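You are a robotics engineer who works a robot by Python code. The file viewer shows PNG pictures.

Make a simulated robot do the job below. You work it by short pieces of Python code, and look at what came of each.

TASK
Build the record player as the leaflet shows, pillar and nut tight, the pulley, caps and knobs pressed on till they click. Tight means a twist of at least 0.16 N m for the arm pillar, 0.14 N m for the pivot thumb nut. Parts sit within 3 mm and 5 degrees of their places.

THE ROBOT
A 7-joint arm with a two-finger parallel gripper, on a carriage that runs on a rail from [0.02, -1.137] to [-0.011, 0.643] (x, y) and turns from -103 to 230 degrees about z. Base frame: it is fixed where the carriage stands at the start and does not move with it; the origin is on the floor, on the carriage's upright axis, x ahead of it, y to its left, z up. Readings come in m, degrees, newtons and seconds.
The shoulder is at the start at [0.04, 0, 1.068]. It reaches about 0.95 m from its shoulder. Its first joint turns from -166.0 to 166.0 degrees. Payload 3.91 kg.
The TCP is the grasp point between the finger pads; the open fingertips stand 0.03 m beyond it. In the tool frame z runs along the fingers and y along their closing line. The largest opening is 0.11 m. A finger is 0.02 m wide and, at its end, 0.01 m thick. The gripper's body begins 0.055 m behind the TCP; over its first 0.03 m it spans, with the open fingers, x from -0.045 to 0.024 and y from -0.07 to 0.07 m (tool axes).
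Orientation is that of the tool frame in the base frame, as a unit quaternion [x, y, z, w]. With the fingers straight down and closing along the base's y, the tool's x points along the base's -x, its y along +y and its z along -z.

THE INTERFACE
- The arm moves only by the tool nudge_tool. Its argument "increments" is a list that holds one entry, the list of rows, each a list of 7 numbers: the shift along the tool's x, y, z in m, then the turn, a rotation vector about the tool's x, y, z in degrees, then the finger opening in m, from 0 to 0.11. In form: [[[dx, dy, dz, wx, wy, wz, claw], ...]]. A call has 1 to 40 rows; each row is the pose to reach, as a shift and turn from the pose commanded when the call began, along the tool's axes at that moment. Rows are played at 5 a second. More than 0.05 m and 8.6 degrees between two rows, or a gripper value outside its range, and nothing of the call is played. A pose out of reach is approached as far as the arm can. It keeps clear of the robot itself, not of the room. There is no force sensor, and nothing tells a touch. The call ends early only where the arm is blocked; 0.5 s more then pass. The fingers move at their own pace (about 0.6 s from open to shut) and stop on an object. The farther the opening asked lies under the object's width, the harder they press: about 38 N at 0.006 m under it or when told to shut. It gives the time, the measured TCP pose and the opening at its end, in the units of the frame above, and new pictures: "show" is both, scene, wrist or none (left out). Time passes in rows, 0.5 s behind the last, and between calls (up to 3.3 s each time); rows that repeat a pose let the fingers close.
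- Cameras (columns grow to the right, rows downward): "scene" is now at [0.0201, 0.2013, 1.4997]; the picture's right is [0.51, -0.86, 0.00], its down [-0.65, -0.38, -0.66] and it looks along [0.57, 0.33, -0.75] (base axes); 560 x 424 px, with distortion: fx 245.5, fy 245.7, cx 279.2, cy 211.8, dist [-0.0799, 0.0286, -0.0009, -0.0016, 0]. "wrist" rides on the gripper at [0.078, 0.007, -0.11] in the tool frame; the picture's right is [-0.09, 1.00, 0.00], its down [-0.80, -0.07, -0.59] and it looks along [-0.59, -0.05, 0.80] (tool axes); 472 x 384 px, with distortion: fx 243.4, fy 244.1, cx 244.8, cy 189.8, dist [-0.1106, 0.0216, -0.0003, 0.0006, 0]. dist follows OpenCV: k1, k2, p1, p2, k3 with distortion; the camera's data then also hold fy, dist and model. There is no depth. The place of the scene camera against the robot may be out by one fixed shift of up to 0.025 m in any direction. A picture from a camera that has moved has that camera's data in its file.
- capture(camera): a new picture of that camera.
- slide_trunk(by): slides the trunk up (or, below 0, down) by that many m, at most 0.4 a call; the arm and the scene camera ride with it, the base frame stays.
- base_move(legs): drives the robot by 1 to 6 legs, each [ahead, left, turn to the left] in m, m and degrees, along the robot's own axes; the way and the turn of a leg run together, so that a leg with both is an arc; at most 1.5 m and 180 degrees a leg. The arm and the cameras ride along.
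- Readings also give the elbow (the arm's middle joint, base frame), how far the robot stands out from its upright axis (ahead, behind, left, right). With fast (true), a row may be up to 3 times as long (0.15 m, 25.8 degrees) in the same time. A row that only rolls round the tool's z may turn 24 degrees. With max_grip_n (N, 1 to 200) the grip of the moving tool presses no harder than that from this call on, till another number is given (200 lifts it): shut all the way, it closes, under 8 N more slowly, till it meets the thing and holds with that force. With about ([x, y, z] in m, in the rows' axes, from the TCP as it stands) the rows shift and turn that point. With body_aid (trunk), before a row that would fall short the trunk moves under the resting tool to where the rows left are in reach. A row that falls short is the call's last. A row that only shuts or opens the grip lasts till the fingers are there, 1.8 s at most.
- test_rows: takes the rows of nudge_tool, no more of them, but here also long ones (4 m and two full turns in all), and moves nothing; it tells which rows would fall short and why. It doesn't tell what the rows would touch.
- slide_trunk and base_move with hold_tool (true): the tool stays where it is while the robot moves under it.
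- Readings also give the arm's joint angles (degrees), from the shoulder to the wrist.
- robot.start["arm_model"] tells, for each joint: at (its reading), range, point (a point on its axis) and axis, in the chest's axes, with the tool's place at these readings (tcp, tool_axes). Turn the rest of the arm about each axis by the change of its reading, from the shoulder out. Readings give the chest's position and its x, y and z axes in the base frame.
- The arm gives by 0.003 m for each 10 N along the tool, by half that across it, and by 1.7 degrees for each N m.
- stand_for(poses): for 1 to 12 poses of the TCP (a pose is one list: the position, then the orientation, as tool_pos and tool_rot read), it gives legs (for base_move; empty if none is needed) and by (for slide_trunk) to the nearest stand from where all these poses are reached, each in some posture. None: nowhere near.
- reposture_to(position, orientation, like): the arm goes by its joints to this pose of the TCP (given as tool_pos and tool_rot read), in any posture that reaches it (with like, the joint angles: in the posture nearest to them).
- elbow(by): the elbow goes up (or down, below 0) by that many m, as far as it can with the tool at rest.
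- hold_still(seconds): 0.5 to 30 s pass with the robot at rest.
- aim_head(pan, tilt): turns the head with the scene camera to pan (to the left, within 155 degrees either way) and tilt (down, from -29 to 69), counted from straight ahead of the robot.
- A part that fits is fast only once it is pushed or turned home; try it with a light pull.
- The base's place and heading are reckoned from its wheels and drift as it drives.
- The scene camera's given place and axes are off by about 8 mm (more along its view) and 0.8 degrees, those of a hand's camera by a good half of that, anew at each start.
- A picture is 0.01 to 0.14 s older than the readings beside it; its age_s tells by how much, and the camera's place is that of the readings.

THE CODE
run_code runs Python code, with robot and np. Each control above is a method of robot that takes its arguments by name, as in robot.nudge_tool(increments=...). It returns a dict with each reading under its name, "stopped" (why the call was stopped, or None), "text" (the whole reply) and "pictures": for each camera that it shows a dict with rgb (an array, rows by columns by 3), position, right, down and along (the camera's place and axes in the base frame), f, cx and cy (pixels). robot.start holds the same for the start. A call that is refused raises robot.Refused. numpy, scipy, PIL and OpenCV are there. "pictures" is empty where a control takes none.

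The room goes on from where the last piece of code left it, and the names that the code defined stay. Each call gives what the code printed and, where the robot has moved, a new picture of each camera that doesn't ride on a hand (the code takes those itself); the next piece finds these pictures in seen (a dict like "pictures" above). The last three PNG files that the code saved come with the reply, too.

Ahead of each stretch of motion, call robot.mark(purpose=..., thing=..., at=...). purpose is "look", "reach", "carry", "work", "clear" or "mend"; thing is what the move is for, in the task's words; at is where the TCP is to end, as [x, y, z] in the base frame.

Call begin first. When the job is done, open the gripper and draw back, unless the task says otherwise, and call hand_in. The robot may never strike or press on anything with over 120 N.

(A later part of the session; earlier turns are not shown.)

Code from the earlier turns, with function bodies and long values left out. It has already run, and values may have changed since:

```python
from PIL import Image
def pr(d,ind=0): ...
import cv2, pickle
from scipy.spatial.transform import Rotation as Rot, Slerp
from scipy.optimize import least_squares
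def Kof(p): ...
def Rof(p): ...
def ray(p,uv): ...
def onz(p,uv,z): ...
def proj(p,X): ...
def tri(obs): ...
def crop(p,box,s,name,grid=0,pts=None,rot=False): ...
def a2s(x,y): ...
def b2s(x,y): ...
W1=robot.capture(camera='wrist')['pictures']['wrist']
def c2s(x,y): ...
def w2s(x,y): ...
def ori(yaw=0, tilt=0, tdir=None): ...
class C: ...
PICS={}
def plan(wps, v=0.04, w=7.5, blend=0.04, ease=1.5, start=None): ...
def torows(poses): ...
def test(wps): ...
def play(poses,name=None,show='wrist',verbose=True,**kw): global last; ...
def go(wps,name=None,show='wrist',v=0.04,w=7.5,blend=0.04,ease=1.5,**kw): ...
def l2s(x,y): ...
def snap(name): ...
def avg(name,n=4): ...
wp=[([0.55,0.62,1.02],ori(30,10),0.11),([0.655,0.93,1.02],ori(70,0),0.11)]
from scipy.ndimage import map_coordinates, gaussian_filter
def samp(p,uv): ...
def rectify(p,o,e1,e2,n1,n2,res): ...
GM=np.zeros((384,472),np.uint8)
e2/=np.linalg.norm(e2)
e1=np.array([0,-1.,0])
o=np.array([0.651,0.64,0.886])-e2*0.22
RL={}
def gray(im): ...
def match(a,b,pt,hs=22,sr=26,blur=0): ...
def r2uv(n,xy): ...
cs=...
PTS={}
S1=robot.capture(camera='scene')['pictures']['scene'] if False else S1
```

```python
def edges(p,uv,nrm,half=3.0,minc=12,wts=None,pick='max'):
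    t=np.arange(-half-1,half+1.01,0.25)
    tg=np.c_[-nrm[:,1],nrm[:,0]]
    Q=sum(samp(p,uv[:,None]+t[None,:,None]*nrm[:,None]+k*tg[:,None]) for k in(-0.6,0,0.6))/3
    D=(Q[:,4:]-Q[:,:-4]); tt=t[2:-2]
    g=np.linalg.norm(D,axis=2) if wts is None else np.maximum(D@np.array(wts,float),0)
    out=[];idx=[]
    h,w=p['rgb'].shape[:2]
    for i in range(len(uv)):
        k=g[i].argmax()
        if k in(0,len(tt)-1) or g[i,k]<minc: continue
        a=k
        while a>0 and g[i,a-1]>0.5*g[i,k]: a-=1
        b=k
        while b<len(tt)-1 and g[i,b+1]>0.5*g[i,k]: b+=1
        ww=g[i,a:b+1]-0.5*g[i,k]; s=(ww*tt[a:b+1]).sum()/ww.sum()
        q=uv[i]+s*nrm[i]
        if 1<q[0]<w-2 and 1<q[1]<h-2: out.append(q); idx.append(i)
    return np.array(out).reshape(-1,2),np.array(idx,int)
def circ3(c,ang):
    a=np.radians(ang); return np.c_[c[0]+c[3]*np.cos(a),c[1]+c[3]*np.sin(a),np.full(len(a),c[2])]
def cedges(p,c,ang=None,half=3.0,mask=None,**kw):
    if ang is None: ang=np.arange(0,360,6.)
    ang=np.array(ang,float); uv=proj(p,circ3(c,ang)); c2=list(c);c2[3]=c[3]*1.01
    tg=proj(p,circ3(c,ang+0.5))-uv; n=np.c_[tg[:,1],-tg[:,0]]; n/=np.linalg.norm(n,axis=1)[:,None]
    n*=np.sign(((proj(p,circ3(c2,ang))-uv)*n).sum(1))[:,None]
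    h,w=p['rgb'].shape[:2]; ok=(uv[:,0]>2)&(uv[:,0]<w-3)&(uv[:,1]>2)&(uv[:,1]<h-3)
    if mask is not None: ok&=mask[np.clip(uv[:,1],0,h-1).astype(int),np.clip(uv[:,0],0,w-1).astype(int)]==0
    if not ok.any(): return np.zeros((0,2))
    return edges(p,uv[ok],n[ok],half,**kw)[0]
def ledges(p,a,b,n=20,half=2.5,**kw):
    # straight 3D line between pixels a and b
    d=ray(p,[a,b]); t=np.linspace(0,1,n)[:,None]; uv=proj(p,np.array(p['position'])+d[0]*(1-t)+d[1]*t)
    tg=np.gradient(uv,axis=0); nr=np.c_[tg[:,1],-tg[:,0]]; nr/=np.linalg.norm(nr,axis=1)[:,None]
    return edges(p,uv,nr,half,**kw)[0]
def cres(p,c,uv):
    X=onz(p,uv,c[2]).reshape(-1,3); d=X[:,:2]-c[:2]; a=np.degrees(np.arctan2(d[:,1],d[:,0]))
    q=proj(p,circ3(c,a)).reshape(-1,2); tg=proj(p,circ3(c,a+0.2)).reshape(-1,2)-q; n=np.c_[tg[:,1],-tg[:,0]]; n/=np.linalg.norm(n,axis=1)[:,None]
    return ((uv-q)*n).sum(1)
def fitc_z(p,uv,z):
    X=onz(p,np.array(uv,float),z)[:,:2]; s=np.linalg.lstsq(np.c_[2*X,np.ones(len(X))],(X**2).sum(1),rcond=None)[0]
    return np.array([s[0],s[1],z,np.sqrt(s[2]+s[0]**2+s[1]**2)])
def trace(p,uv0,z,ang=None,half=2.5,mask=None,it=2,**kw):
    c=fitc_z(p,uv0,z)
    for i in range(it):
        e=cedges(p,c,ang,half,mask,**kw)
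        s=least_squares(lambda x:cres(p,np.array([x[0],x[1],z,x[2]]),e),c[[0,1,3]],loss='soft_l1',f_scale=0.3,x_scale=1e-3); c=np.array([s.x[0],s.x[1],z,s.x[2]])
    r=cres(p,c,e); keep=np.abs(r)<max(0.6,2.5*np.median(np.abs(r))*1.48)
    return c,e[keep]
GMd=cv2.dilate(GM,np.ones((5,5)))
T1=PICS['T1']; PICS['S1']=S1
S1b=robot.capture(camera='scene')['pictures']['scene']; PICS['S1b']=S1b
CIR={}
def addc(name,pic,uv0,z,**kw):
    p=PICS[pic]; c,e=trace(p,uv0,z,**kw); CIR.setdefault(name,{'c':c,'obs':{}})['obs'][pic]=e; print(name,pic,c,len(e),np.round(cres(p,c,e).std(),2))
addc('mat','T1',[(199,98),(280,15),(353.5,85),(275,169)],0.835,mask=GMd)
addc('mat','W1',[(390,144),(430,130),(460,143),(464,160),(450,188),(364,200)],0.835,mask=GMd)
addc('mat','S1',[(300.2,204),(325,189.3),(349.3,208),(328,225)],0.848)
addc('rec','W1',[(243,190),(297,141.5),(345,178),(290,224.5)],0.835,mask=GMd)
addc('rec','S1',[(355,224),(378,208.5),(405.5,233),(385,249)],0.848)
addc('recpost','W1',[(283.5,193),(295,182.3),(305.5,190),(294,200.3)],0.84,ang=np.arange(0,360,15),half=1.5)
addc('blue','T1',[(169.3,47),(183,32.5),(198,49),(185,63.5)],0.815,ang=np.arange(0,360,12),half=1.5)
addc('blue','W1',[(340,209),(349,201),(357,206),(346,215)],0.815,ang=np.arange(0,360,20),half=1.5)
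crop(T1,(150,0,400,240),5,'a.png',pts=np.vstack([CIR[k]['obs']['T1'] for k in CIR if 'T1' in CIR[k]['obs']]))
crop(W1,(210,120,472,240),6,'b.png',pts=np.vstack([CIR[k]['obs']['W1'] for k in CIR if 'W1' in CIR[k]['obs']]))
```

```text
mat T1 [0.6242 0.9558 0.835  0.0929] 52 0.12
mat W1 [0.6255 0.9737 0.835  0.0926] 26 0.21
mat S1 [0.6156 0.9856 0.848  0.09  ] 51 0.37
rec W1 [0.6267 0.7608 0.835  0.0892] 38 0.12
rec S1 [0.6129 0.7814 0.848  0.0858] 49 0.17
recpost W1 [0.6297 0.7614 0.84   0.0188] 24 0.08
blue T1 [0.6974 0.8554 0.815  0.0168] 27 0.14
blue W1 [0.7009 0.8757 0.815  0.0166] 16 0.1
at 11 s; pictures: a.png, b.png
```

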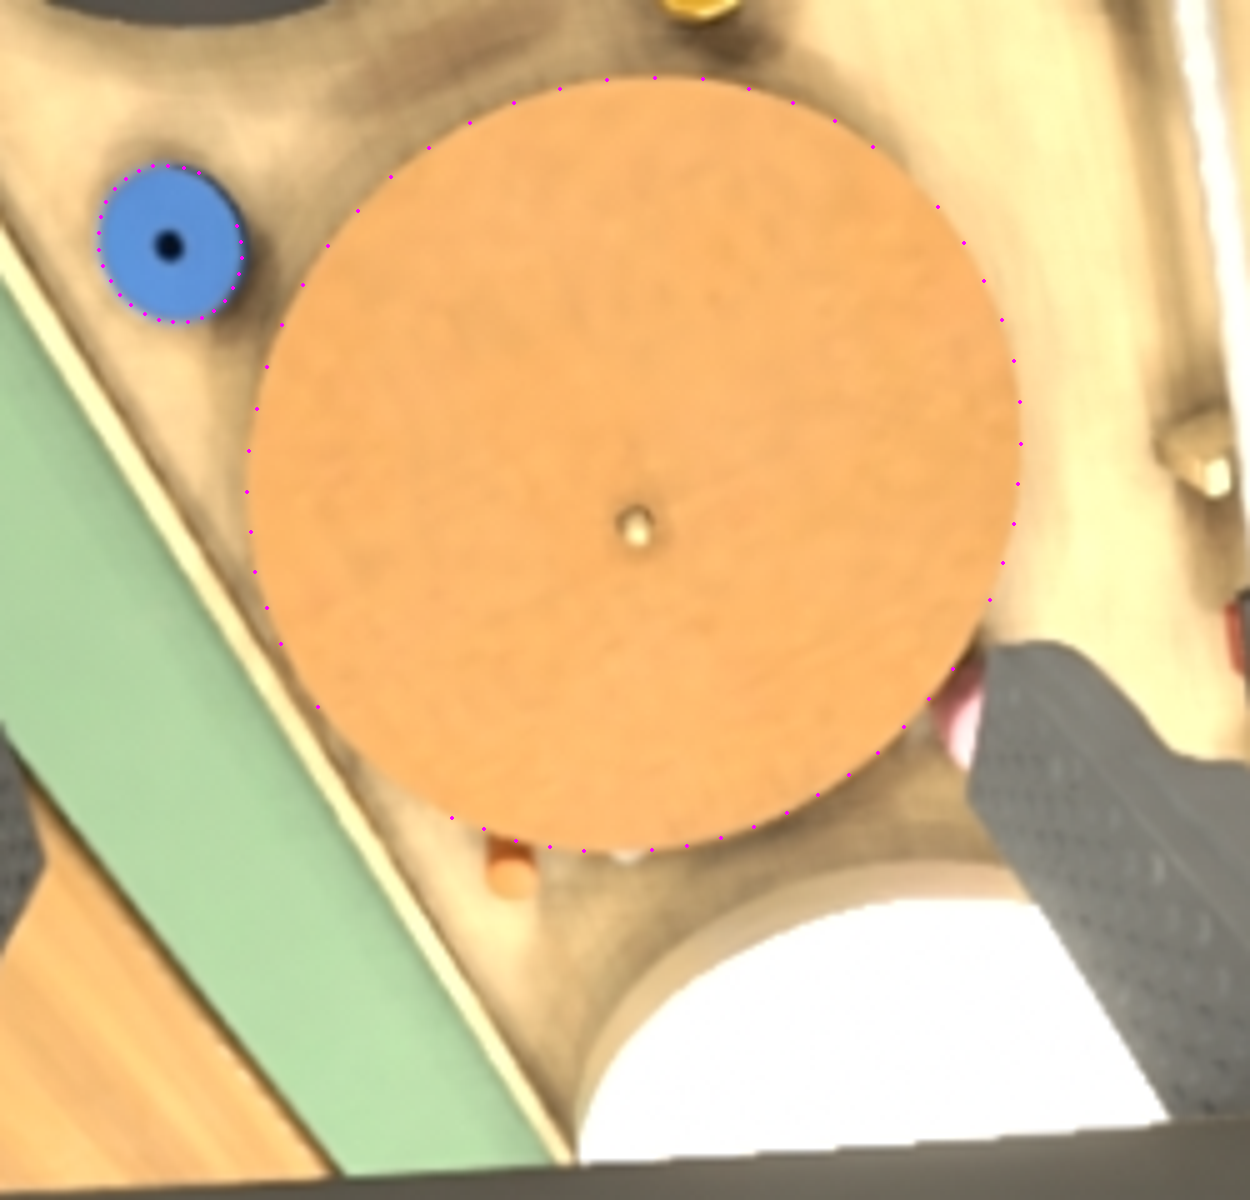

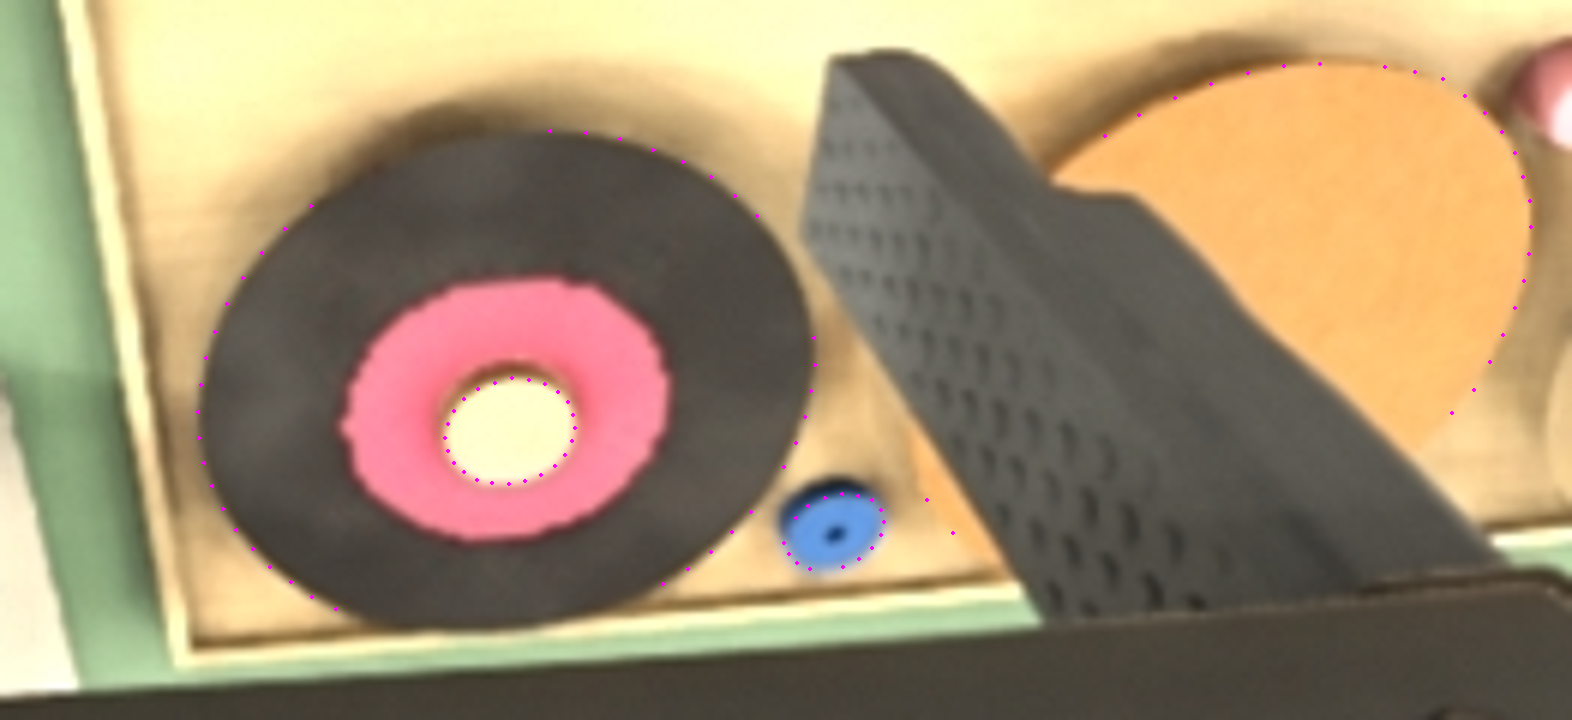

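```python
from scipy.sparse import lil_matrix
CAL={'w':np.zeros(6),'s':np.zeros(6)}; DP={}
def isw(n): return PICS[n]['rgb'].shape[1]==472
def corr(p,d,e=None):
    R=Rof(p); q=dict(p); pos=np.array(p['position'])+R@d[:3]; R2=R@Rot.from_rotvec(d[3:]).as_matrix()
    if e is not None:
        # pose noise: turn about a point near the TCP
        c=pos+R2[:,2]*0.13; Q=Rot.from_rotvec(e[3:]).as_matrix(); pos=c+Q@(pos-c)+e[:3]; R2=Q@R2
    q['position']=pos; q['right'],q['down'],q['along']=R2.T; return q
def cam(n,own=True): return corr(PICS[n],CAL['w' if isw(n) else 's'],DP.get(n) if own else None)
LIN={}; XYZ={}
def lres(p,l,uv):
    X=onz(p,uv,l[2]).reshape(-1,3); t=np.array([np.cos(l[0]),np.sin(l[0]),0]); n=np.array([-t[1],t[0],0])
    Y=X-np.outer(X@n-l[1],n); q=proj(p,Y).reshape(-1,2); tg=proj(p,Y+1e-4*t).reshape(-1,2)-q; m=np.c_[tg[:,1],-tg[:,0]]; m/=np.linalg.norm(m,axis=1)[:,None]
    return ((uv-q)*m).sum(1)
def addl(name,pic,a,b,z,**kw):
    p=cam(pic); e=ledges(p,a,b,**kw); X=onz(p,e,z)[:,:2]; m=X.mean(0); t=np.linalg.svd(X-m)[2][0]; l=np.array([np.arctan2(t[1],t[0]),m@np.array([-t[1],t[0]]),z])
    r=lres(p,l,e); e=e[np.abs(r)<max(0.5,2.5*r.std())]
    LIN.setdefault(name,{'l':l,'obs':{}})['obs'][pic]=e; print(name,pic,l,len(e),np.round(r.std(),2))
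PLANE=np.array([0.6,0.533,0.0])
def BA(sp=0.0003,sr=0.05,verbose=True,extra=None):
    global PLANE
    cn=[k for k in CIR if len(CIR[k]['obs'])>1 or CIR[k].get('use')]; ln=[k for k in LIN if len(LIN[k]['obs'])>1 or LIN[k].get('use')]; pn=[k for k in PTS if not k.startswith('lf')]; lf=[k for k in PTS if k.startswith('lf')]
    pics=sorted({n for k in PTS for n in PTS[k]}|{n for k in cn for n in CIR[k]['obs']}|{n for k in ln for n in LIN[k]['obs']})
    wp=[n for n in pics if isw(n)]
    for k in pn:
        if k not in XYZ: XYZ[k]=tri([(cam(n),uv) for n,uv in PTS[k].items()])[0]
    x0=np.concatenate([CAL['w'],CAL['s'],PLANE]+[DP.get(n,np.zeros(6)) for n in wp]+[CIR[k]['c'] for k in cn]+[LIN[k]['l'] for k in ln]+[XYZ[k] for k in pn])
    def unpack(x):
        i=15; dp={}
        for n in wp: dp[n]=x[i:i+6]; i+=6
        cc={}
        for k in cn: cc[k]=x[i:i+4]; i+=4
        ll={}
        for k in ln: ll[k]=x[i:i+3]; i+=3
        pp={}
        for k in pn: pp[k]=x[i:i+3]; i+=3
        return dp,cc,ll,pp
    lfu={n:(np.array([i for i,k in enumerate(lf) if n in PTS[k]]),np.array([PTS[k][n] for k in lf if n in PTS[k]])) for n in ('L1','L2','W1')}
    def blocks(x):
        dp,cc,ll,pp=unpack(x); cs={n:corr(PICS[n],x[:6] if isw(n) else x[6:12],dp.get(n)) for n in pics}
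        B={'priorw':x[:6]/np.r_[[0.005]*3,[0.009]*3],'priors':x[6:12]/np.r_[[0.02]*3,[0.014]*3]}
        for n in wp: B['dp_'+n]=dp[n]/np.r_[[sp]*3,[np.radians(sr)]*3]
        d=ray(cs['L2'],lfu['L2'][1]); oo=cs['L2']['position']; nn=np.array([1,-x[14],-x[13]]); k0=x[12]-x[13]*0.8-x[14]*0.4
        X=oo+d*((k0-oo@nn)/(d@nn))[:,None]
        for n in ('L1','W1'): B['lf_'+n]=(proj(cs[n],X[lfu[n][0]])-lfu[n][1]).ravel()/0.4
        for k in cn:
            for n,e in CIR[k]['obs'].items(): B[k+'_'+n]=cres(cs[n],cc[k],e)/(0.12*np.sqrt(max(len(e),5)/5))
        for k in ln:
            for n,e in LIN[k]['obs'].items(): B[k+'_'+n]=lres(cs[n],ll[k],e)/(0.2*np.sqrt(len(e)/2))
        for k in pn:
            for n,uv in PTS[k].items(): B[k+'_'+n]=(proj(cs[n],pp[k])-np.array(uv))/0.35
        if extra: B.update(extra(x,cs,cc,ll,pp))
        return B
    s=least_squares(lambda x:np.concatenate(list(blocks(x).values())),x0,x_scale=1e-3,loss='soft_l1',f_scale=2,max_nfev=25)
    x=s.x; dp,cc,ll,pp=unpack(x); CAL['w']=x[:6];CAL['s']=x[6:12];PLANE=x[12:15]; DP.update(dp)
    sd=np.sqrt(np.diag(np.linalg.pinv(s.jac.T@s.jac))); sdp,scc,sll,spp=unpack(sd)
    for k in cn: CIR[k]['c']=cc[k]
    for k in ln: LIN[k]['l']=ll[k]
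    XYZ.update(pp)
    print('cost',s.cost,'w mm',x[:3]*1e3,'deg',np.degrees(x[3:6]),'sd',sd[:3]*1e3,np.degrees(sd[3:6])); print('s',x[6:9]*1e3,np.degrees(x[9:12]),'plane',PLANE)
    if verbose:
        for n in wp: print(' ',n,np.round(dp[n][:3]*1e3,2),np.round(np.degrees(dp[n][3:]),2))
        for k in cn: print(' ',k,cc[k],np.round(scc[k]*1e3,1))
        for k in ln: print(' ',k,ll[k],np.round(sll[k]*1e3,1))
        for k in pn: print(' ',k,pp[k],np.round(spp[k]*1e3,1))
    print({k:round(float(np.sqrt((v**2).mean())),1) for k,v in blocks(x).items() if np.sqrt((v**2).mean())>1.0})
addl('trayback','T1',(117,4),(258,228),0.815)
addl('trayback','W1',(245,230.2),(375,219.5),0.815,half=1.5)
addl('plback','W1',(12,199),(82,192.5),0.85)
addl('plback','L2',(50,82.5),(455,37),0.85)
addc('grey','W1',[(320.5,63),(345,37.5),(363.5,58),(338,84.5)],0.835,half=1.5)
addc('grey','S1b',[(336.5,262),(345,256),(355,264),(346,271.5)],0.846,half=1.2,ang=np.arange(0,360,15))
addc('teal','W1',[(227.5,39),(238,28),(249,40),(238,51)],0.82,half=1.5,ang=np.arange(0,360,15))
addc('teal','S1b',[(377.5,294),(382,289.7),(387.3,295),(382,298.5)],0.832,half=1.2,ang=np.arange(0,360,24))
PTS['bluehole']={'T1':(183.3,48.7),'W1':(348.8,208.4),'S1':(354.9,205.8)}
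PTS['bushhole']={'W1':(234.2,96.3),'S1':(392.3,277.2)}
BA()
```

```text
trayback T1 [-1.5595  0.7463  0.815 ] 19 0.05
trayback W1 [ 1.5892 -0.7494  0.815 ] 2 0.0
plback W1 [-1.5463  0.5973  0.85  ] 20 0.08
plback L2 [-1.5459  0.5903  0.85  ] 19 0.25
grey W1 [0.4286 0.8196 0.835  0.0288] 58 0.15
grey S1b [0.426  0.8357 0.846  0.028 ] 24 0.15
teal W1 [0.3937 0.6883 0.82   0.0134] 24 0.1
teal S1b [0.3939 0.711  0.832  0.0115] 8 0.13
cost 137.07537126641103 w mm [ 0.1956  2.9119 13.4761] deg [-0.1737 -0.1816  0.074 ] sd [3.2327 0.9381 1.1791] [0.1194 0.0982 0.1226]
s [12.6967  2.1318  6.2514] [-0.2864  0.8432 -0.1044] plane [ 0.6178  0.5368 -0.004 ]
  L1 [ 0.33 -0.73 -0.18] [ 0.   -0.03 -0.04]
  L2 [-0.69  0.37  0.35] [-0.11  0.    0.01]
  T1 [-0.04  0.47  0.02] [0.05 0.01 0.01]
  W1 [-0.16 -0.06 -0.22] [ 0.04  0.06 -0.02]
  mat [0.6294 0.9632 0.8362 0.0897] [3.  0.7 3.8 1.1]
  rec [0.6322 0.7573 0.8335 0.0872] [3.1 2.4 4.  1.1]
  blue [0.6989 0.8661 0.8209 0.0159] [3.8 1.3 3.9 0.2]
  grey [0.4379 0.814  0.8373 0.0279] [0.9 1.8 4.1 0.3]
  teal [0.4034 0.6875 0.8285 0.0127] [0.7 3.2 4.3 0.2]
  trayback [-1.563   0.7462  0.8126] [3.2 5.  4.1]
  plback [-1.5472  0.6001  0.8516] [ 2.9 19.4 29.1]
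  bluehole [0.6981 0.8652 0.8219] [3.9 1.5 4.2]
  bushhole [0.4745 0.6741 0.8189] [1.8 3.4 5.7]
{'priorw': 1.1, 'dp_L1': 1.2, 'dp_L2': 1.5, 'lf_W1': 2.5, 'teal_S1b': 1.7, 'bluehole_T1': 2.2, 'bluehole_S1': 1.6}
at 11 s; pictures: none, as the robot has not moved
```

```python
def savg(name,n=6):
    ps=[robot.capture(camera='scene')['pictures']['scene'] for i in range(n)]
    q=ps[0]; q['f32']=np.mean([p['rgb'].astype(np.float32) for p in ps],0); q['rgb']=np.clip(q['f32']+.5,0,255).astype(np.uint8); PICS[name]=q; return q
savg('S1b')
addc('platter','T1',[(265.5,230),(280,199.5),(310,183.5),(340,179),(352,179.5)],0.86,mask=GMd,half=1.5)
addc('platter','S1b',[(251.2,182),(275,166.3),(300.4,183),(277,200)],0.86,half=1.5)
CIR['platter']['c']=np.array([0.62,1.165,0.86,0.095])
PTS['pultop']={'T1':(251.8,175.3),'S1b':(311.8,187.8)}
BA()
crop(PICS['S1b'],(240,160,370,235),12,'a.png',grid=10)
crop(T1,(230,150,310,200),16,'b.png',grid=10)
```

```text
platter T1 [0.6221 1.1637 0.86   0.0963] 15 0.15
platter S1b [0.6205 1.1967 0.86   0.0961] 59 0.17
cost 116.18652120076251 w mm [ 0.9059  3.1404 17.2701] deg [-0.0981  0.0322 -0.2549] sd [3.1196 0.8019 0.975 ] [0.101  0.086  0.0965]
s [16.4908  0.834  10.8639] [-0.5454  0.5858 -0.5603] plane [ 0.6256  0.5709 -0.0243]
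  L1 [0.14 0.04 0.01] [ 0.01 -0.01 -0.02]
  L2 [-0.18 -0.07  0.01] [-0.01  0.    0.01]
  T1 [-0.02  0.03 -0.02] [0.01 0.   0.01]
  W1 [0.05 0.   0.01] [-0.    0.01  0.  ]
  mat [0.6291 0.9644 0.834  0.0894] [2.9 0.6 3.6 1.1]
  rec [0.633  0.759  0.8322 0.0868] [3.  2.3 3.8 1. ]
  blue [0.6991 0.8681 0.8189 0.0159] [3.7 1.2 3.7 0.2]
  grey [0.4391 0.8138 0.8367 0.0277] [0.8 1.7 3.9 0.3]
  teal [0.4057 0.688  0.829  0.0126] [0.6 3.1 4.1 0.2]
  platter [0.6261 1.1707 0.8523 0.0945] [2.9 2.7 3.4 1.1]
  trayback [-1.5557  0.7524  0.8108] [2.9 4.8 4. ]
  plback [-1.54    0.6408  0.7975] [ 2.4 26.9 41.1]
  bluehole [0.6991 0.8682 0.8194] [3.7 1.2 3.9]
  bushhole [0.4749 0.6756 0.8239] [1.7 3.2 5.3]
  pultop [0.6975 1.0482 0.8237] [3.8 1.9 4.4]
{'priorw': 1.5, 'lf_W1': 2.6, 'teal_S1b': 1.7, 'bluehole_S1': 1.0}
at 11 s; pictures: a.png, b.png
```

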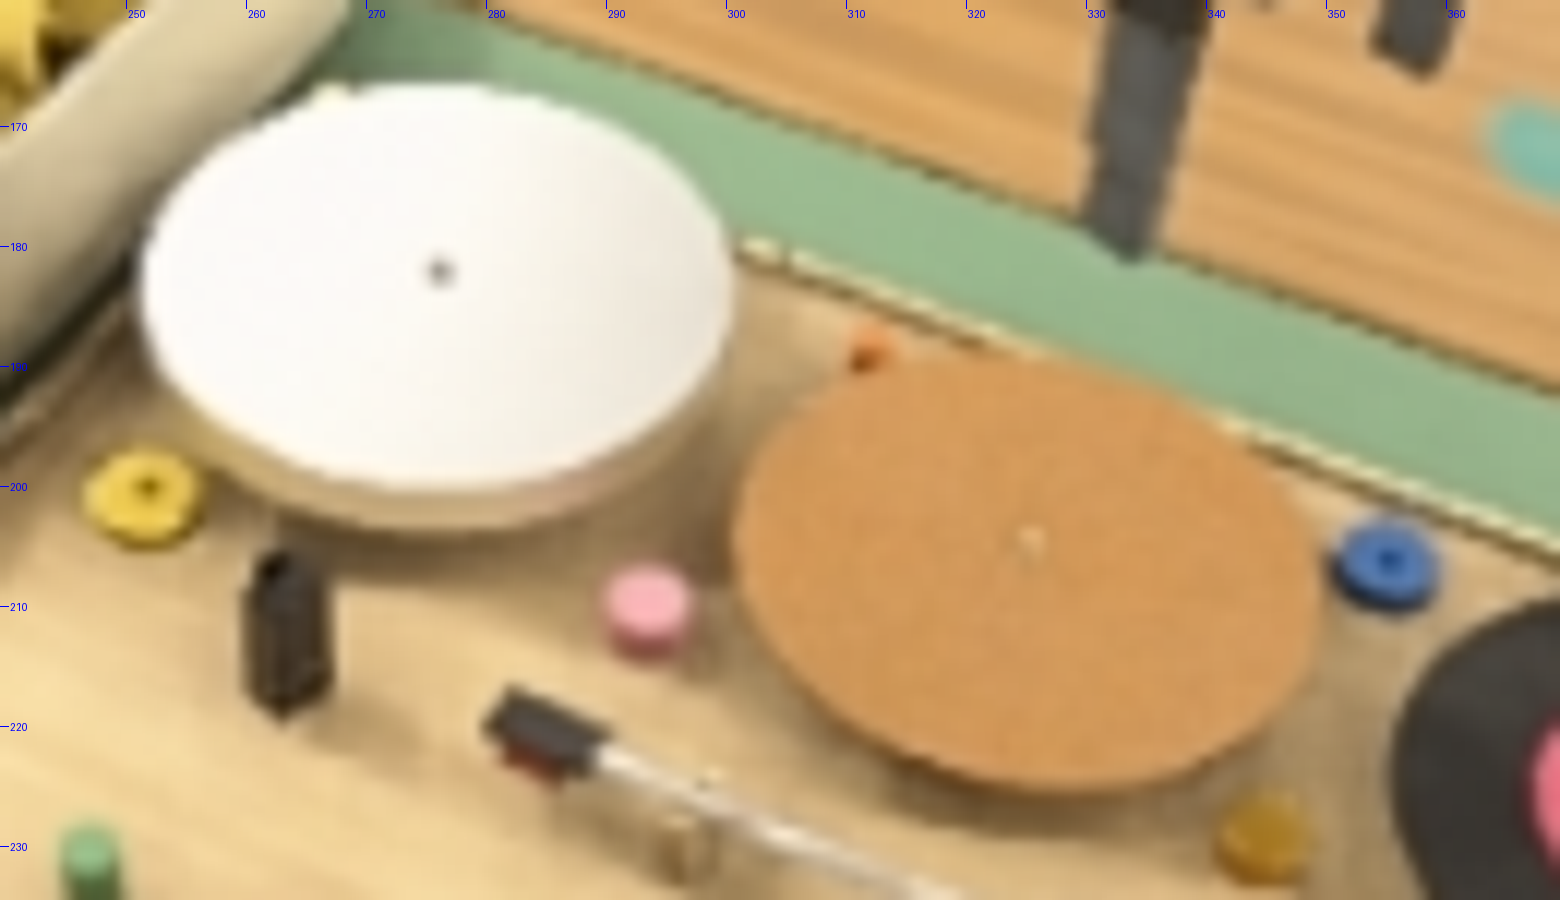

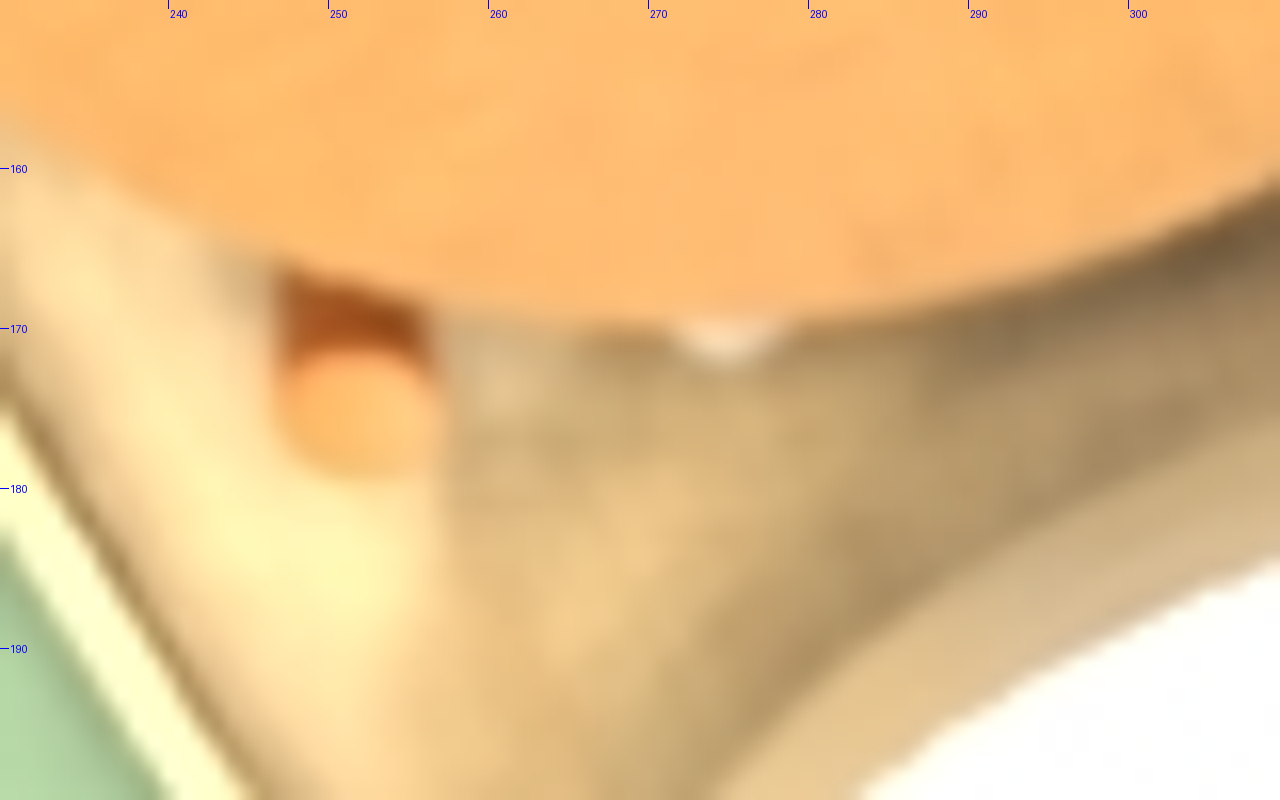

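```python
del LIN['plback']
bad=[]
c2,cw=cam('L2'),cam('W1')
nn=np.array([1,-PLANE[2],-PLANE[1]]); k0=PLANE[0]-PLANE[1]*0.8-PLANE[2]*0.4
for k in [k for k in PTS if k.startswith('lf') and 'W1' in PTS[k]]:
    d=ray(c2,PTS[k]['L2'])[0]; X=c2['position']+d*(k0-c2['position']@nn)/(d@nn); e=proj(cw,X)-PTS[k]['W1']
    if np.linalg.norm(e)>1.2: del PTS[k]['W1']; bad.append(np.round(e,1))
print(bad)
PTS={k:v for k,v in PTS.items() if len(v)>1}
BA(sp=0.0002,sr=0.03,verbose=False)
Rg=ori(48,15); zg=Rg.apply([0,0,1]); pul=XYZ['pultop']; print(pul)
pg=pul+np.array([0,0,-0.006])-zg*0.024
test([(pg-zg*0.10,Rg,0.026),(pg,Rg,0.026)])
robot.mark(purpose='reach',thing='motor pulley',at=list(pg))
go([(pg-zg*0.10,Rg,0.026)],'P1'); avg('P1')
crop(PICS['P1'],(0,0,472,250),4,'a.png',grid=20)
```

```text
[array([2.8, 6.6])]
cost 75.1980824368244 w mm [ 0.5181  2.9614 17.7028] deg [-0.1132  0.0544 -0.2773] sd [2.817  0.5892 0.6944] [0.0786 0.0677 0.0726]
s [16.6459  1.3275 10.4133] [-0.5353  0.5657 -0.586 ] plane [ 0.6266  0.5731 -0.0264]
{'priorw': 1.5, 'teal_S1b': 1.7, 'bluehole_S1': 1.1}
[0.6979 1.0485 0.8228]
every row is in reach
P1 t 12.8 pos [0.6769 1.0273 0.9368] err mm [0.5 2.7 0.2] rot err [-0.09  0.1   0.22] gap 0.0261 J [-30.2, 62.7, 1.5, 45.1, 3.8, 57.9, -19.3] chest z 1.0674
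at 13 s; pictures: scene, a.png
```

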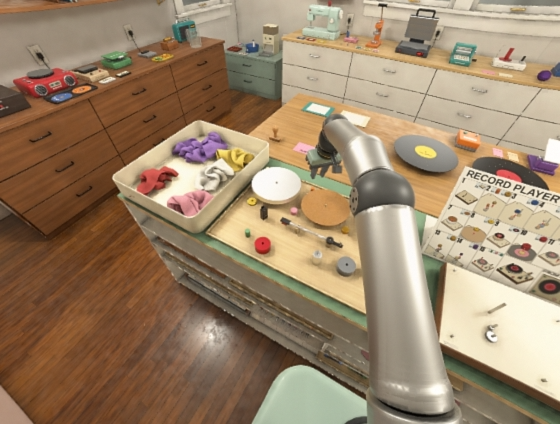

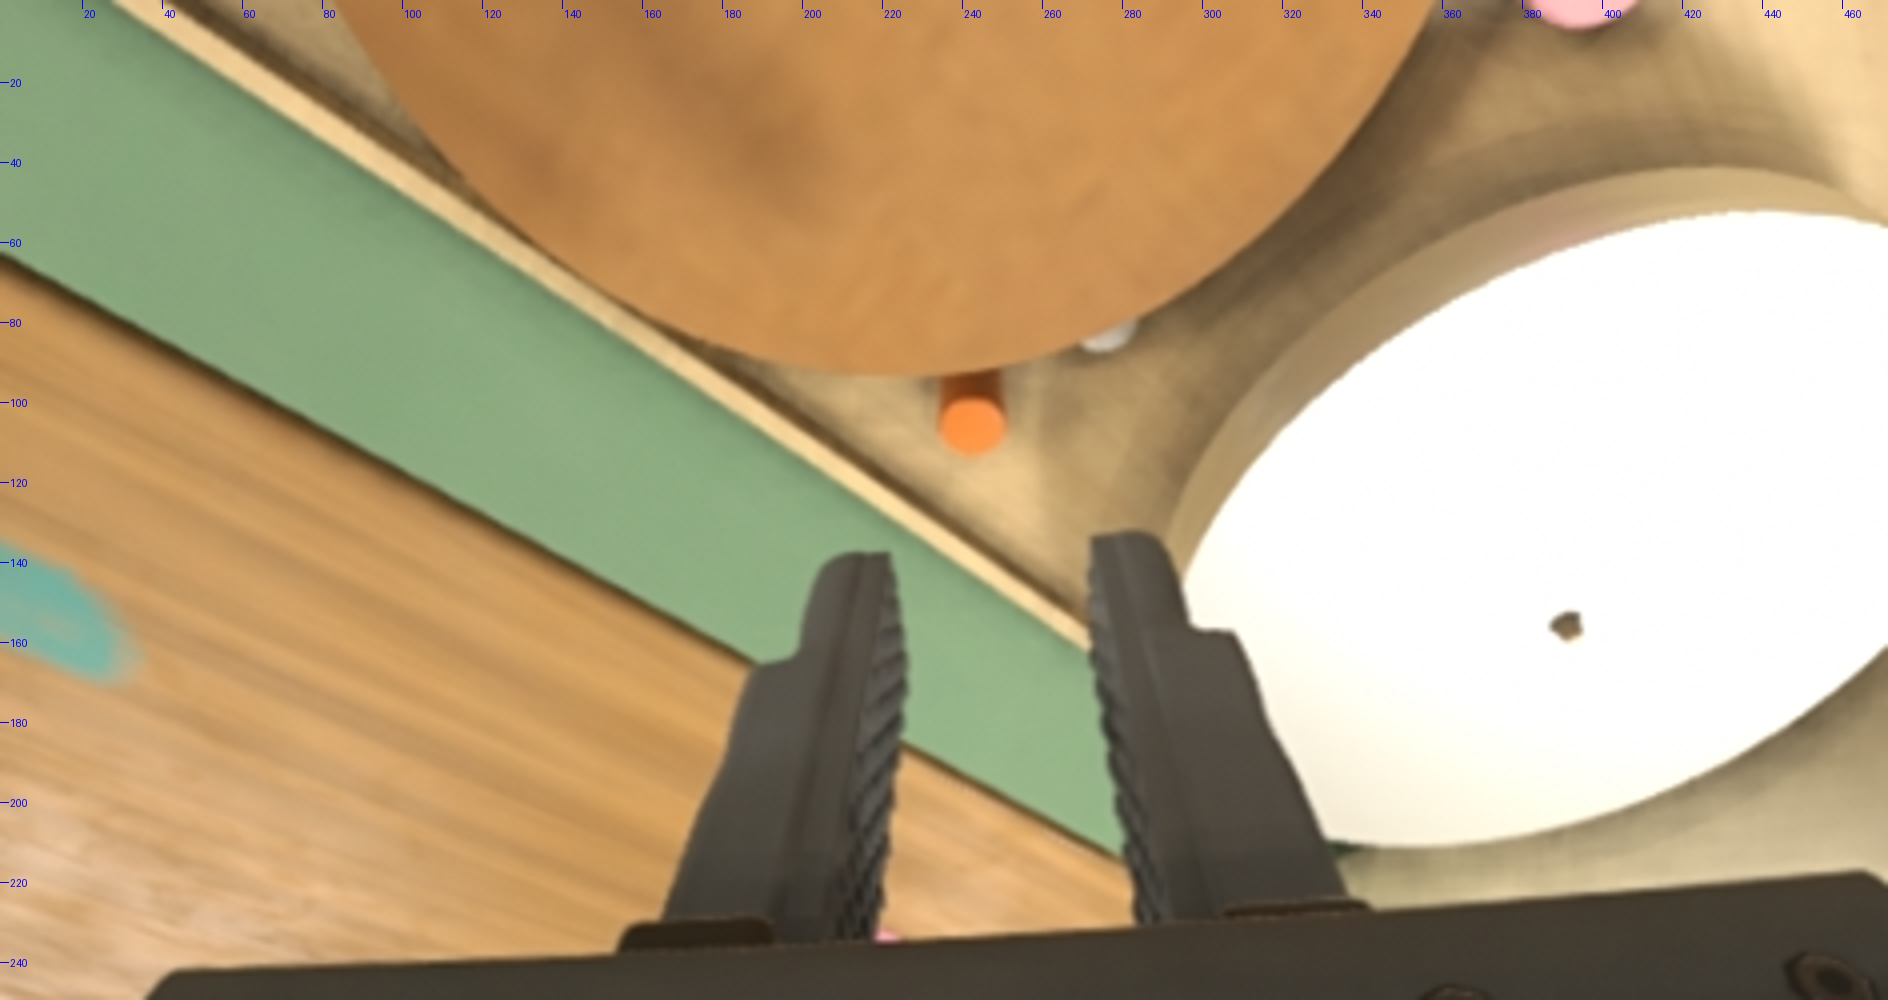

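```python
def mount():
    ts=[];rs=[]
    for n,p in PICS.items():
        if 'tp' in p: ts.append(p['tR'].inv().apply(p['position']-p['tp'])); rs.append(p['tR'].inv()*Rot.from_matrix(Rof(p)))
    return np.mean(ts,0),Rot.concatenate(rs).mean(),np.std(ts,0)
MT,MR,sd=mount(); print(MT,sd)
MT=np.array([0.078,0.0069,-0.1096])
def tool(n):
    p=PICS[n]; R=Rot.from_matrix(Rof(p))*MR.inv(); return np.array(p['position'])-R.apply(MT),R
def tcam(n=None):
    # the calibrated camera in the tool frame
    p=dict(PICS[n or 'P1']); p['position']=MT; p['right'],p['down'],p['along']=MR.as_matrix().T; return corr(p,CAL['w'])
for n in ['L1','L2','T1','P1']:
    t,R=tool(n); print(n,np.round((t-PICS[n]['cp'])*1e3,2),np.round(np.degrees((R*PICS[n]['cR'].inv()).as_rotvec()),2))
GN=np.zeros((384,472),np.uint8); cv2.fillPoly(GN,[np.array([(150,240),(185,160),(200,130),(295,125),(315,155),(345,222),(472,210),(472,384),(0,384),(0,240)],np.int32)],1)
def addp(name,pic,ang=None,half=2.5,mask=None,c=None,**kw):
    # trace a known circle in a new picture, from its predicted place
    p=cam(pic); c=np.array(CIR[name]['c'] if c is None else c,float); a=np.arange(0,360,6.) if ang is None else np.array(ang,float)
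    e=cedges(p,c,a,half,mask,**kw)
    for i in range(2):
        s=least_squares(lambda x:np.r_[cres(p,np.array([x[0],x[1],c[2],x[2]]),e),(x-c[[0,1,3]])/np.array([0.01,0.01,0.003])],c[[0,1,3]],loss='soft_l1',f_scale=0.3,x_scale=1e-3); c2=np.array([s.x[0],s.x[1],c[2],s.x[2]])
        if i==0: e=cedges(p,c2,a,min(half,1.5),mask,**kw)
    r=cres(p,c2,e); e=e[np.abs(r)<max(0.4,3*np.median(np.abs(r)))]
    CIR.setdefault(name,{'c':c2,'obs':{}})['obs'][pic]=e; print(name,pic,c2,'d mm',np.round((c2-c)*1e3,1),len(e),np.round(cres(p,c2,e).std(),2)); return c2
addp('mat','P1',ang=np.arange(0,360,3),mask=GN); addp('platter','P1',ang=np.arange(0,360,4),mask=GN,half=4)
addp('pul','P1',ang=np.arange(0,360,15),c=[*pul,0.006],half=3)
addp('pul','T1',ang=np.arange(0,360,20),half=1.5)
addl('trayback','P1',(33,2),(262,156),0.811,half=2)
addl('tableback','P1',(4,65),(180,161),0.80,half=1.2,wts=(-.3,-.4,-.3)) if False else None
BA(sp=0.0002,sr=0.03)
crop(PICS['P1'],(180,60,320,190),10,'a.png',grid=10,pts=np.vstack([CIR[k]['obs']['P1'] for k in CIR if 'P1' in CIR[k]['obs']]))
Image.fromarray(np.hstack([T1['rgb'][120:190,125:175],T1['rgb'][110:180,330:380]])).resize((1400,980),Image.BICUBIC).save('b.png')
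```

```text
[ 0.0785  0.0068 -0.109 ] [0.0008 0.0006 0.0006]
L1 [ 0.02 -1.8  -0.96] [ 0.01  0.04 -0.  ]
L2 [-0.37 -0.89 -0.77] [ 0.03 -0.04  0.27]
T1 [-0.82  0.61 -1.87] [-0.21  0.02 -0.05]
P1 [-0.26  1.53 -1.33] [-0.04 -0.01  0.12]
mat P1 [0.6302 0.9656 0.8332 0.089 ] d mm [ 0.7  1.1  0.  -0.5] 37 0.15
platter P1 [0.6266 1.173  0.8515 0.0954] d mm [0.2 1.9 0.  0.7] 45 0.1
pul P1 [0.6991 1.0489 0.8228 0.0071] d mm [1.2 0.4 0.  1.1] 23 0.16
pul T1 [0.6981 1.0488 0.8228 0.0073] d mm [-1.1 -0.   0.   0.2] 16 0.28
trayback P1 [ 1.5892 -0.7567  0.811 ] 20 0.05
cost 113.334833501335 w mm [-0.4892  2.7652 17.6196] deg [-0.1659  0.0071 -0.2662] sd [0.6031 0.5171 0.5079] [0.0558 0.0482 0.0469]
s [16.7763  2.9467  7.5207] [-0.4151  0.5346 -0.5111] plane [ 0.6261  0.5723 -0.0236]
  L1 [0.06 0.06 0.03] [ 0.01 -0.   -0.01]
  L2 [-0.04 -0.09  0.05] [-0.01  0.    0.01]
  P1 [-0.06 -0.07 -0.1 ] [-0.02  0.   -0.01]
  T1 [0.03 0.06 0.02] [ 0.01 -0.    0.  ]
  W1 [0.01 0.04 0.  ] [ 0.02 -0.    0.01]
  mat [0.6307 0.9645 0.8318 0.0899] [0.6 0.4 0.9 0.2]
  rec [0.6349 0.758  0.8296 0.0874] [1.  0.6 1.4 0.3]
  blue [0.7011 0.8677 0.8167 0.016 ] [0.7 0.5 0.9 0.1]
  grey [0.4397 0.8131 0.834  0.0279] [0.4 0.6 1.4 0.1]
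  teal [0.4061 0.6864 0.8259 0.0127] [0.4 0.6 1.7 0.1]
  platter [0.6276 1.1722 0.8513 0.0955] [0.6 0.7 0.9 0.3]
  pul [0.6987 1.0468 0.8253 0.0071] [0.7 0.5 1.1 0.1]
  trayback [-1.5577  0.7525  0.8102] [1.6 1.7 1.2]
  bluehole [0.7011 0.8677 0.8172] [0.9 0.6 1.4]
  bushhole [0.4759 0.6739 0.8206] [1.3 0.8 3.7]
  pultop [0.6995 1.0488 0.8218] [1.1 1.5 2.6]
{'priorw': 1.5, 'teal_S1b': 1.7, 'pul_T1': 1.4, 'trayback_W1': 1.5, 'bluehole_S1': 1.1}
at 13 s; pictures: a.png, b.png
```

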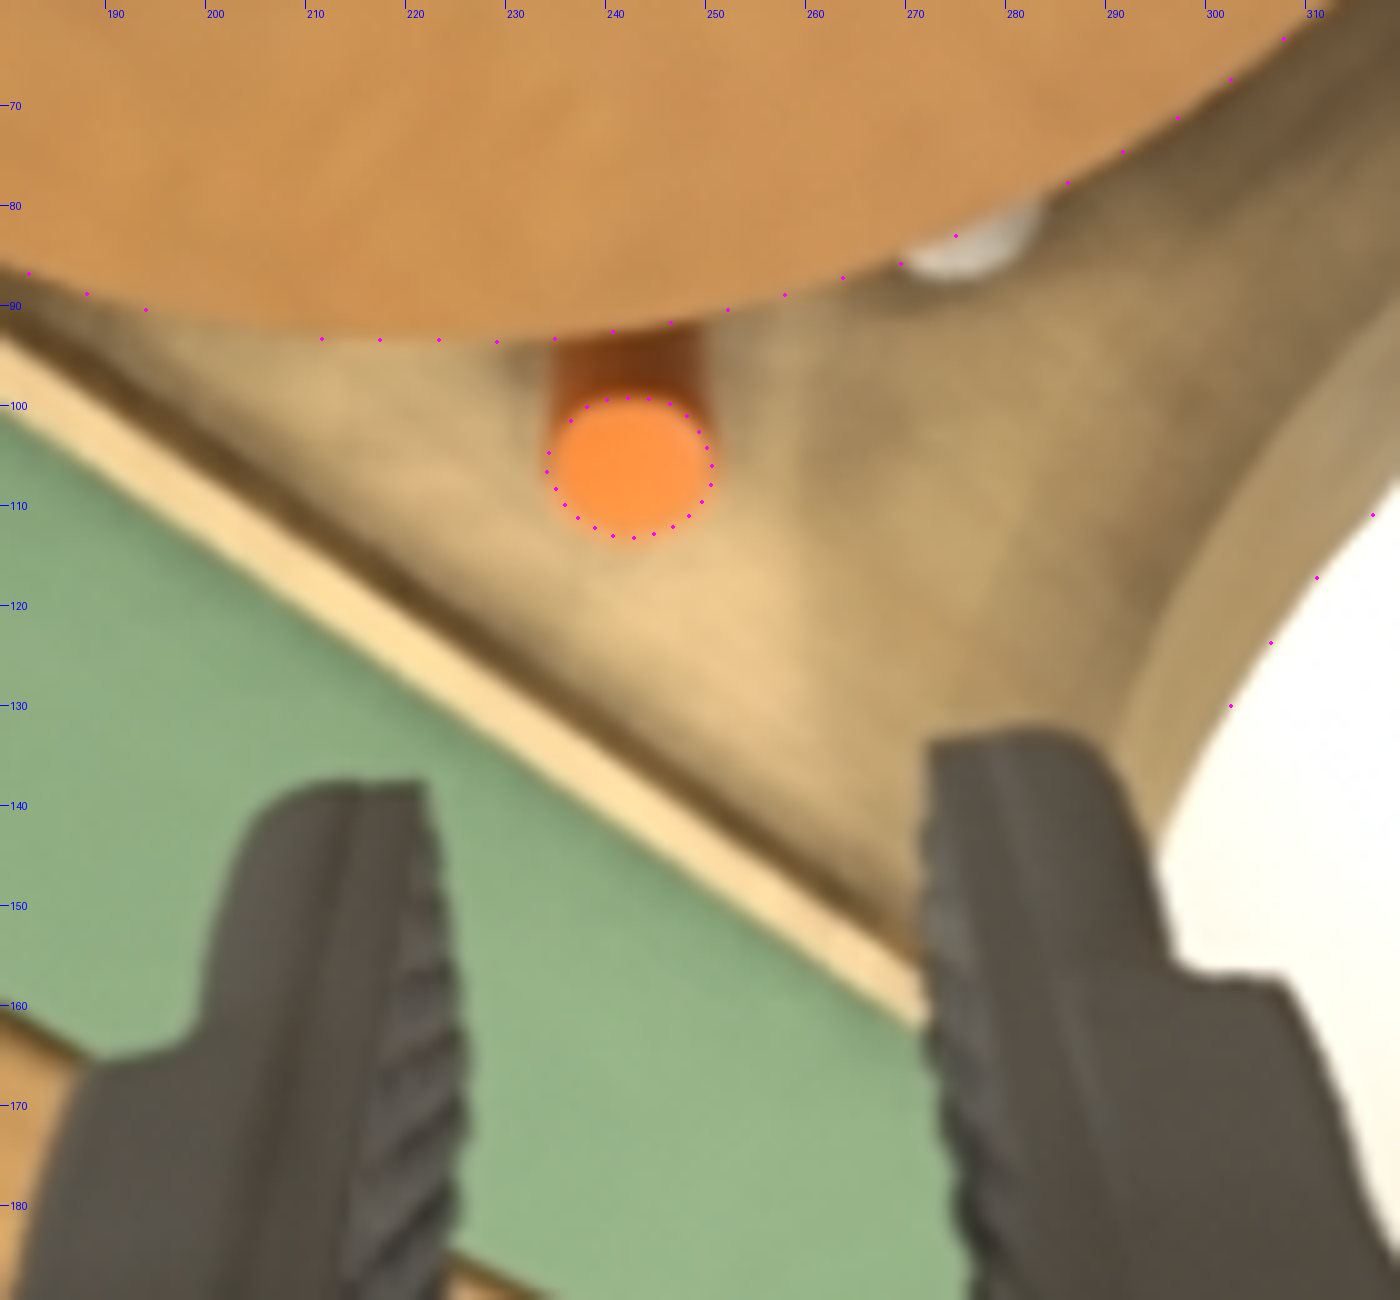

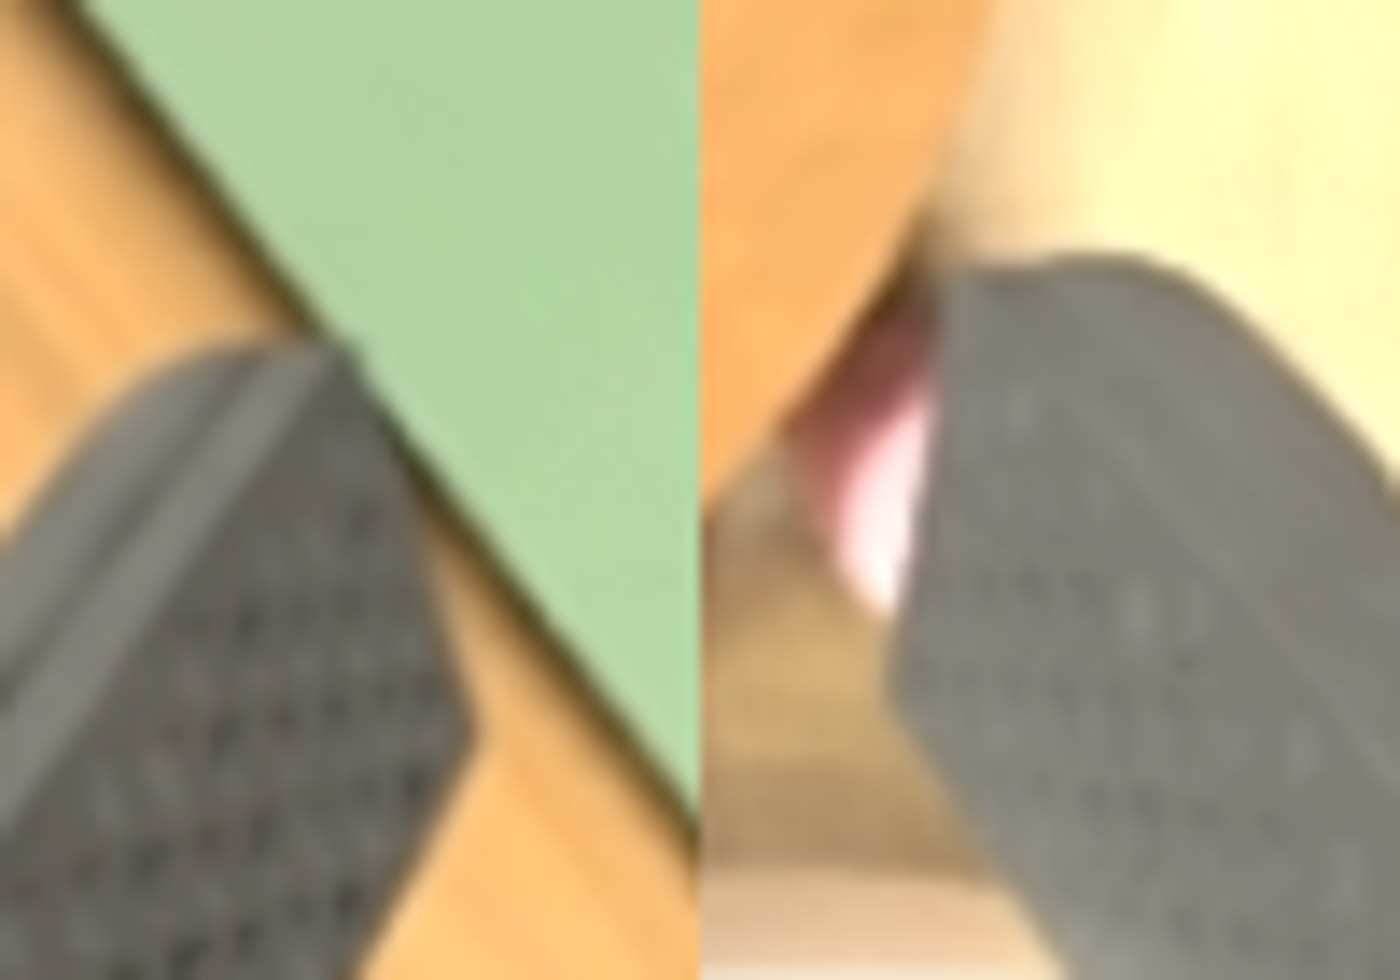

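```python
tc=tcam(); print(tc['position'])
def ony(p,uv,y):
    d=ray(p,uv)[0]; return p['position']+d*(y-p['position'][1])/d[1]
for uv,y in [((149.6,143.9),-.055),((158.6,172.2),-.055),((347.0,128.4),.055),((342.7,158.8),.055),((222.2,137.4),-.013),((272.2,133.4),.013)]: print(uv,ony(tc,uv,y))
for uv in [(149.6,143.9),(158.6,172.2),(347.0,128.4),(342.7,158.8),(222.2,137.4),(272.2,133.4)]: print(uv,onz(tc,uv,0.03))
# finger's near side outline at gap .11
for uv in [(1390/4,516/4),(1690/4,880/4),(1374/4,632/4),(1530/4,890/4)]: print('pad edge',ony(tc,np.array(uv)-.5,.055))
for uv in [(1535/4,600/4),(1595/4,610/4),(1830/4,845/4)]:
    d=ray(tc,np.array(uv)-.5)[0]; print('back',tc['position']+d*(0.01-tc['position'][0])/d[0])
P1=cam('P1')
for z in (0.812,0.815,0.818,0.821):
    print(z,fitc_z(P1,[(270,85.7),(275,87.5),(280,85.8),(283,82)],z),fitc_z(cam('T1'),[(271.3,170),(274.7,172),(278.5,169.8)],z), onz(P1,(275,87.5),z),onz(cam('T1'),(274.7,172),z))
```

```text
[ 0.0654  0.0053 -0.0971]
(149.6, 143.9) [ 0.0094 -0.055   0.0288]
(158.6, 172.2) [-0.0096 -0.055   0.0282]
(347.0, 128.4) [0.0117 0.055  0.0239]
(342.7, 158.8) [-0.0065  0.055   0.0232]
(222.2, 137.4) [ 0.0079 -0.013   0.0321]
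(272.2, 133.4) [ 0.0225  0.013  -0.0007]
(149.6, 143.9) [ 0.0089 -0.0556  0.03  ]
(158.6, 172.2) [-0.0107 -0.0559  0.03  ]
(347.0, 128.4) [0.0089 0.0575 0.03  ]
(342.7, 158.8) [-0.0106  0.0578  0.03  ]
(222.2, 137.4) [ 0.0088 -0.0127  0.03  ]
(272.2, 133.4) [0.0089 0.0155 0.03  ]
pad edge [0.0116 0.055  0.0239]
pad edge [ 0.0118  0.055  -0.0461]
pad edge [-0.0056  0.055   0.023 ]
pad edge [-0.0067  0.055  -0.0281]
back [0.01   0.0649 0.0017]
back [ 0.01    0.0707 -0.0014]
back [ 0.01    0.0707 -0.0418]
0.812 [0.6665 1.0558 0.812  0.0068] [0.6665 1.0582 0.812  0.0057] [0.6714 1.0605 0.812 ] [0.6688 1.0634 0.812 ]
0.815 [0.6657 1.0544 0.815  0.0067] [0.6661 1.0564 0.815  0.0056] [0.6705 1.0591 0.815 ] [0.6684 1.0615 0.815 ]
0.818 [0.6649 1.0531 0.818  0.0066] [0.6657 1.0545 0.818  0.0055] [0.6697 1.0576 0.818 ] [0.668  1.0596 0.818 ]
0.821 [0.6641 1.0517 0.821  0.0065] [0.6653 1.0527 0.821  0.0055] [0.6688 1.0562 0.821 ] [0.6676 1.0577 0.821 ]
at 13 s; pictures: none, as the robot has not moved
```

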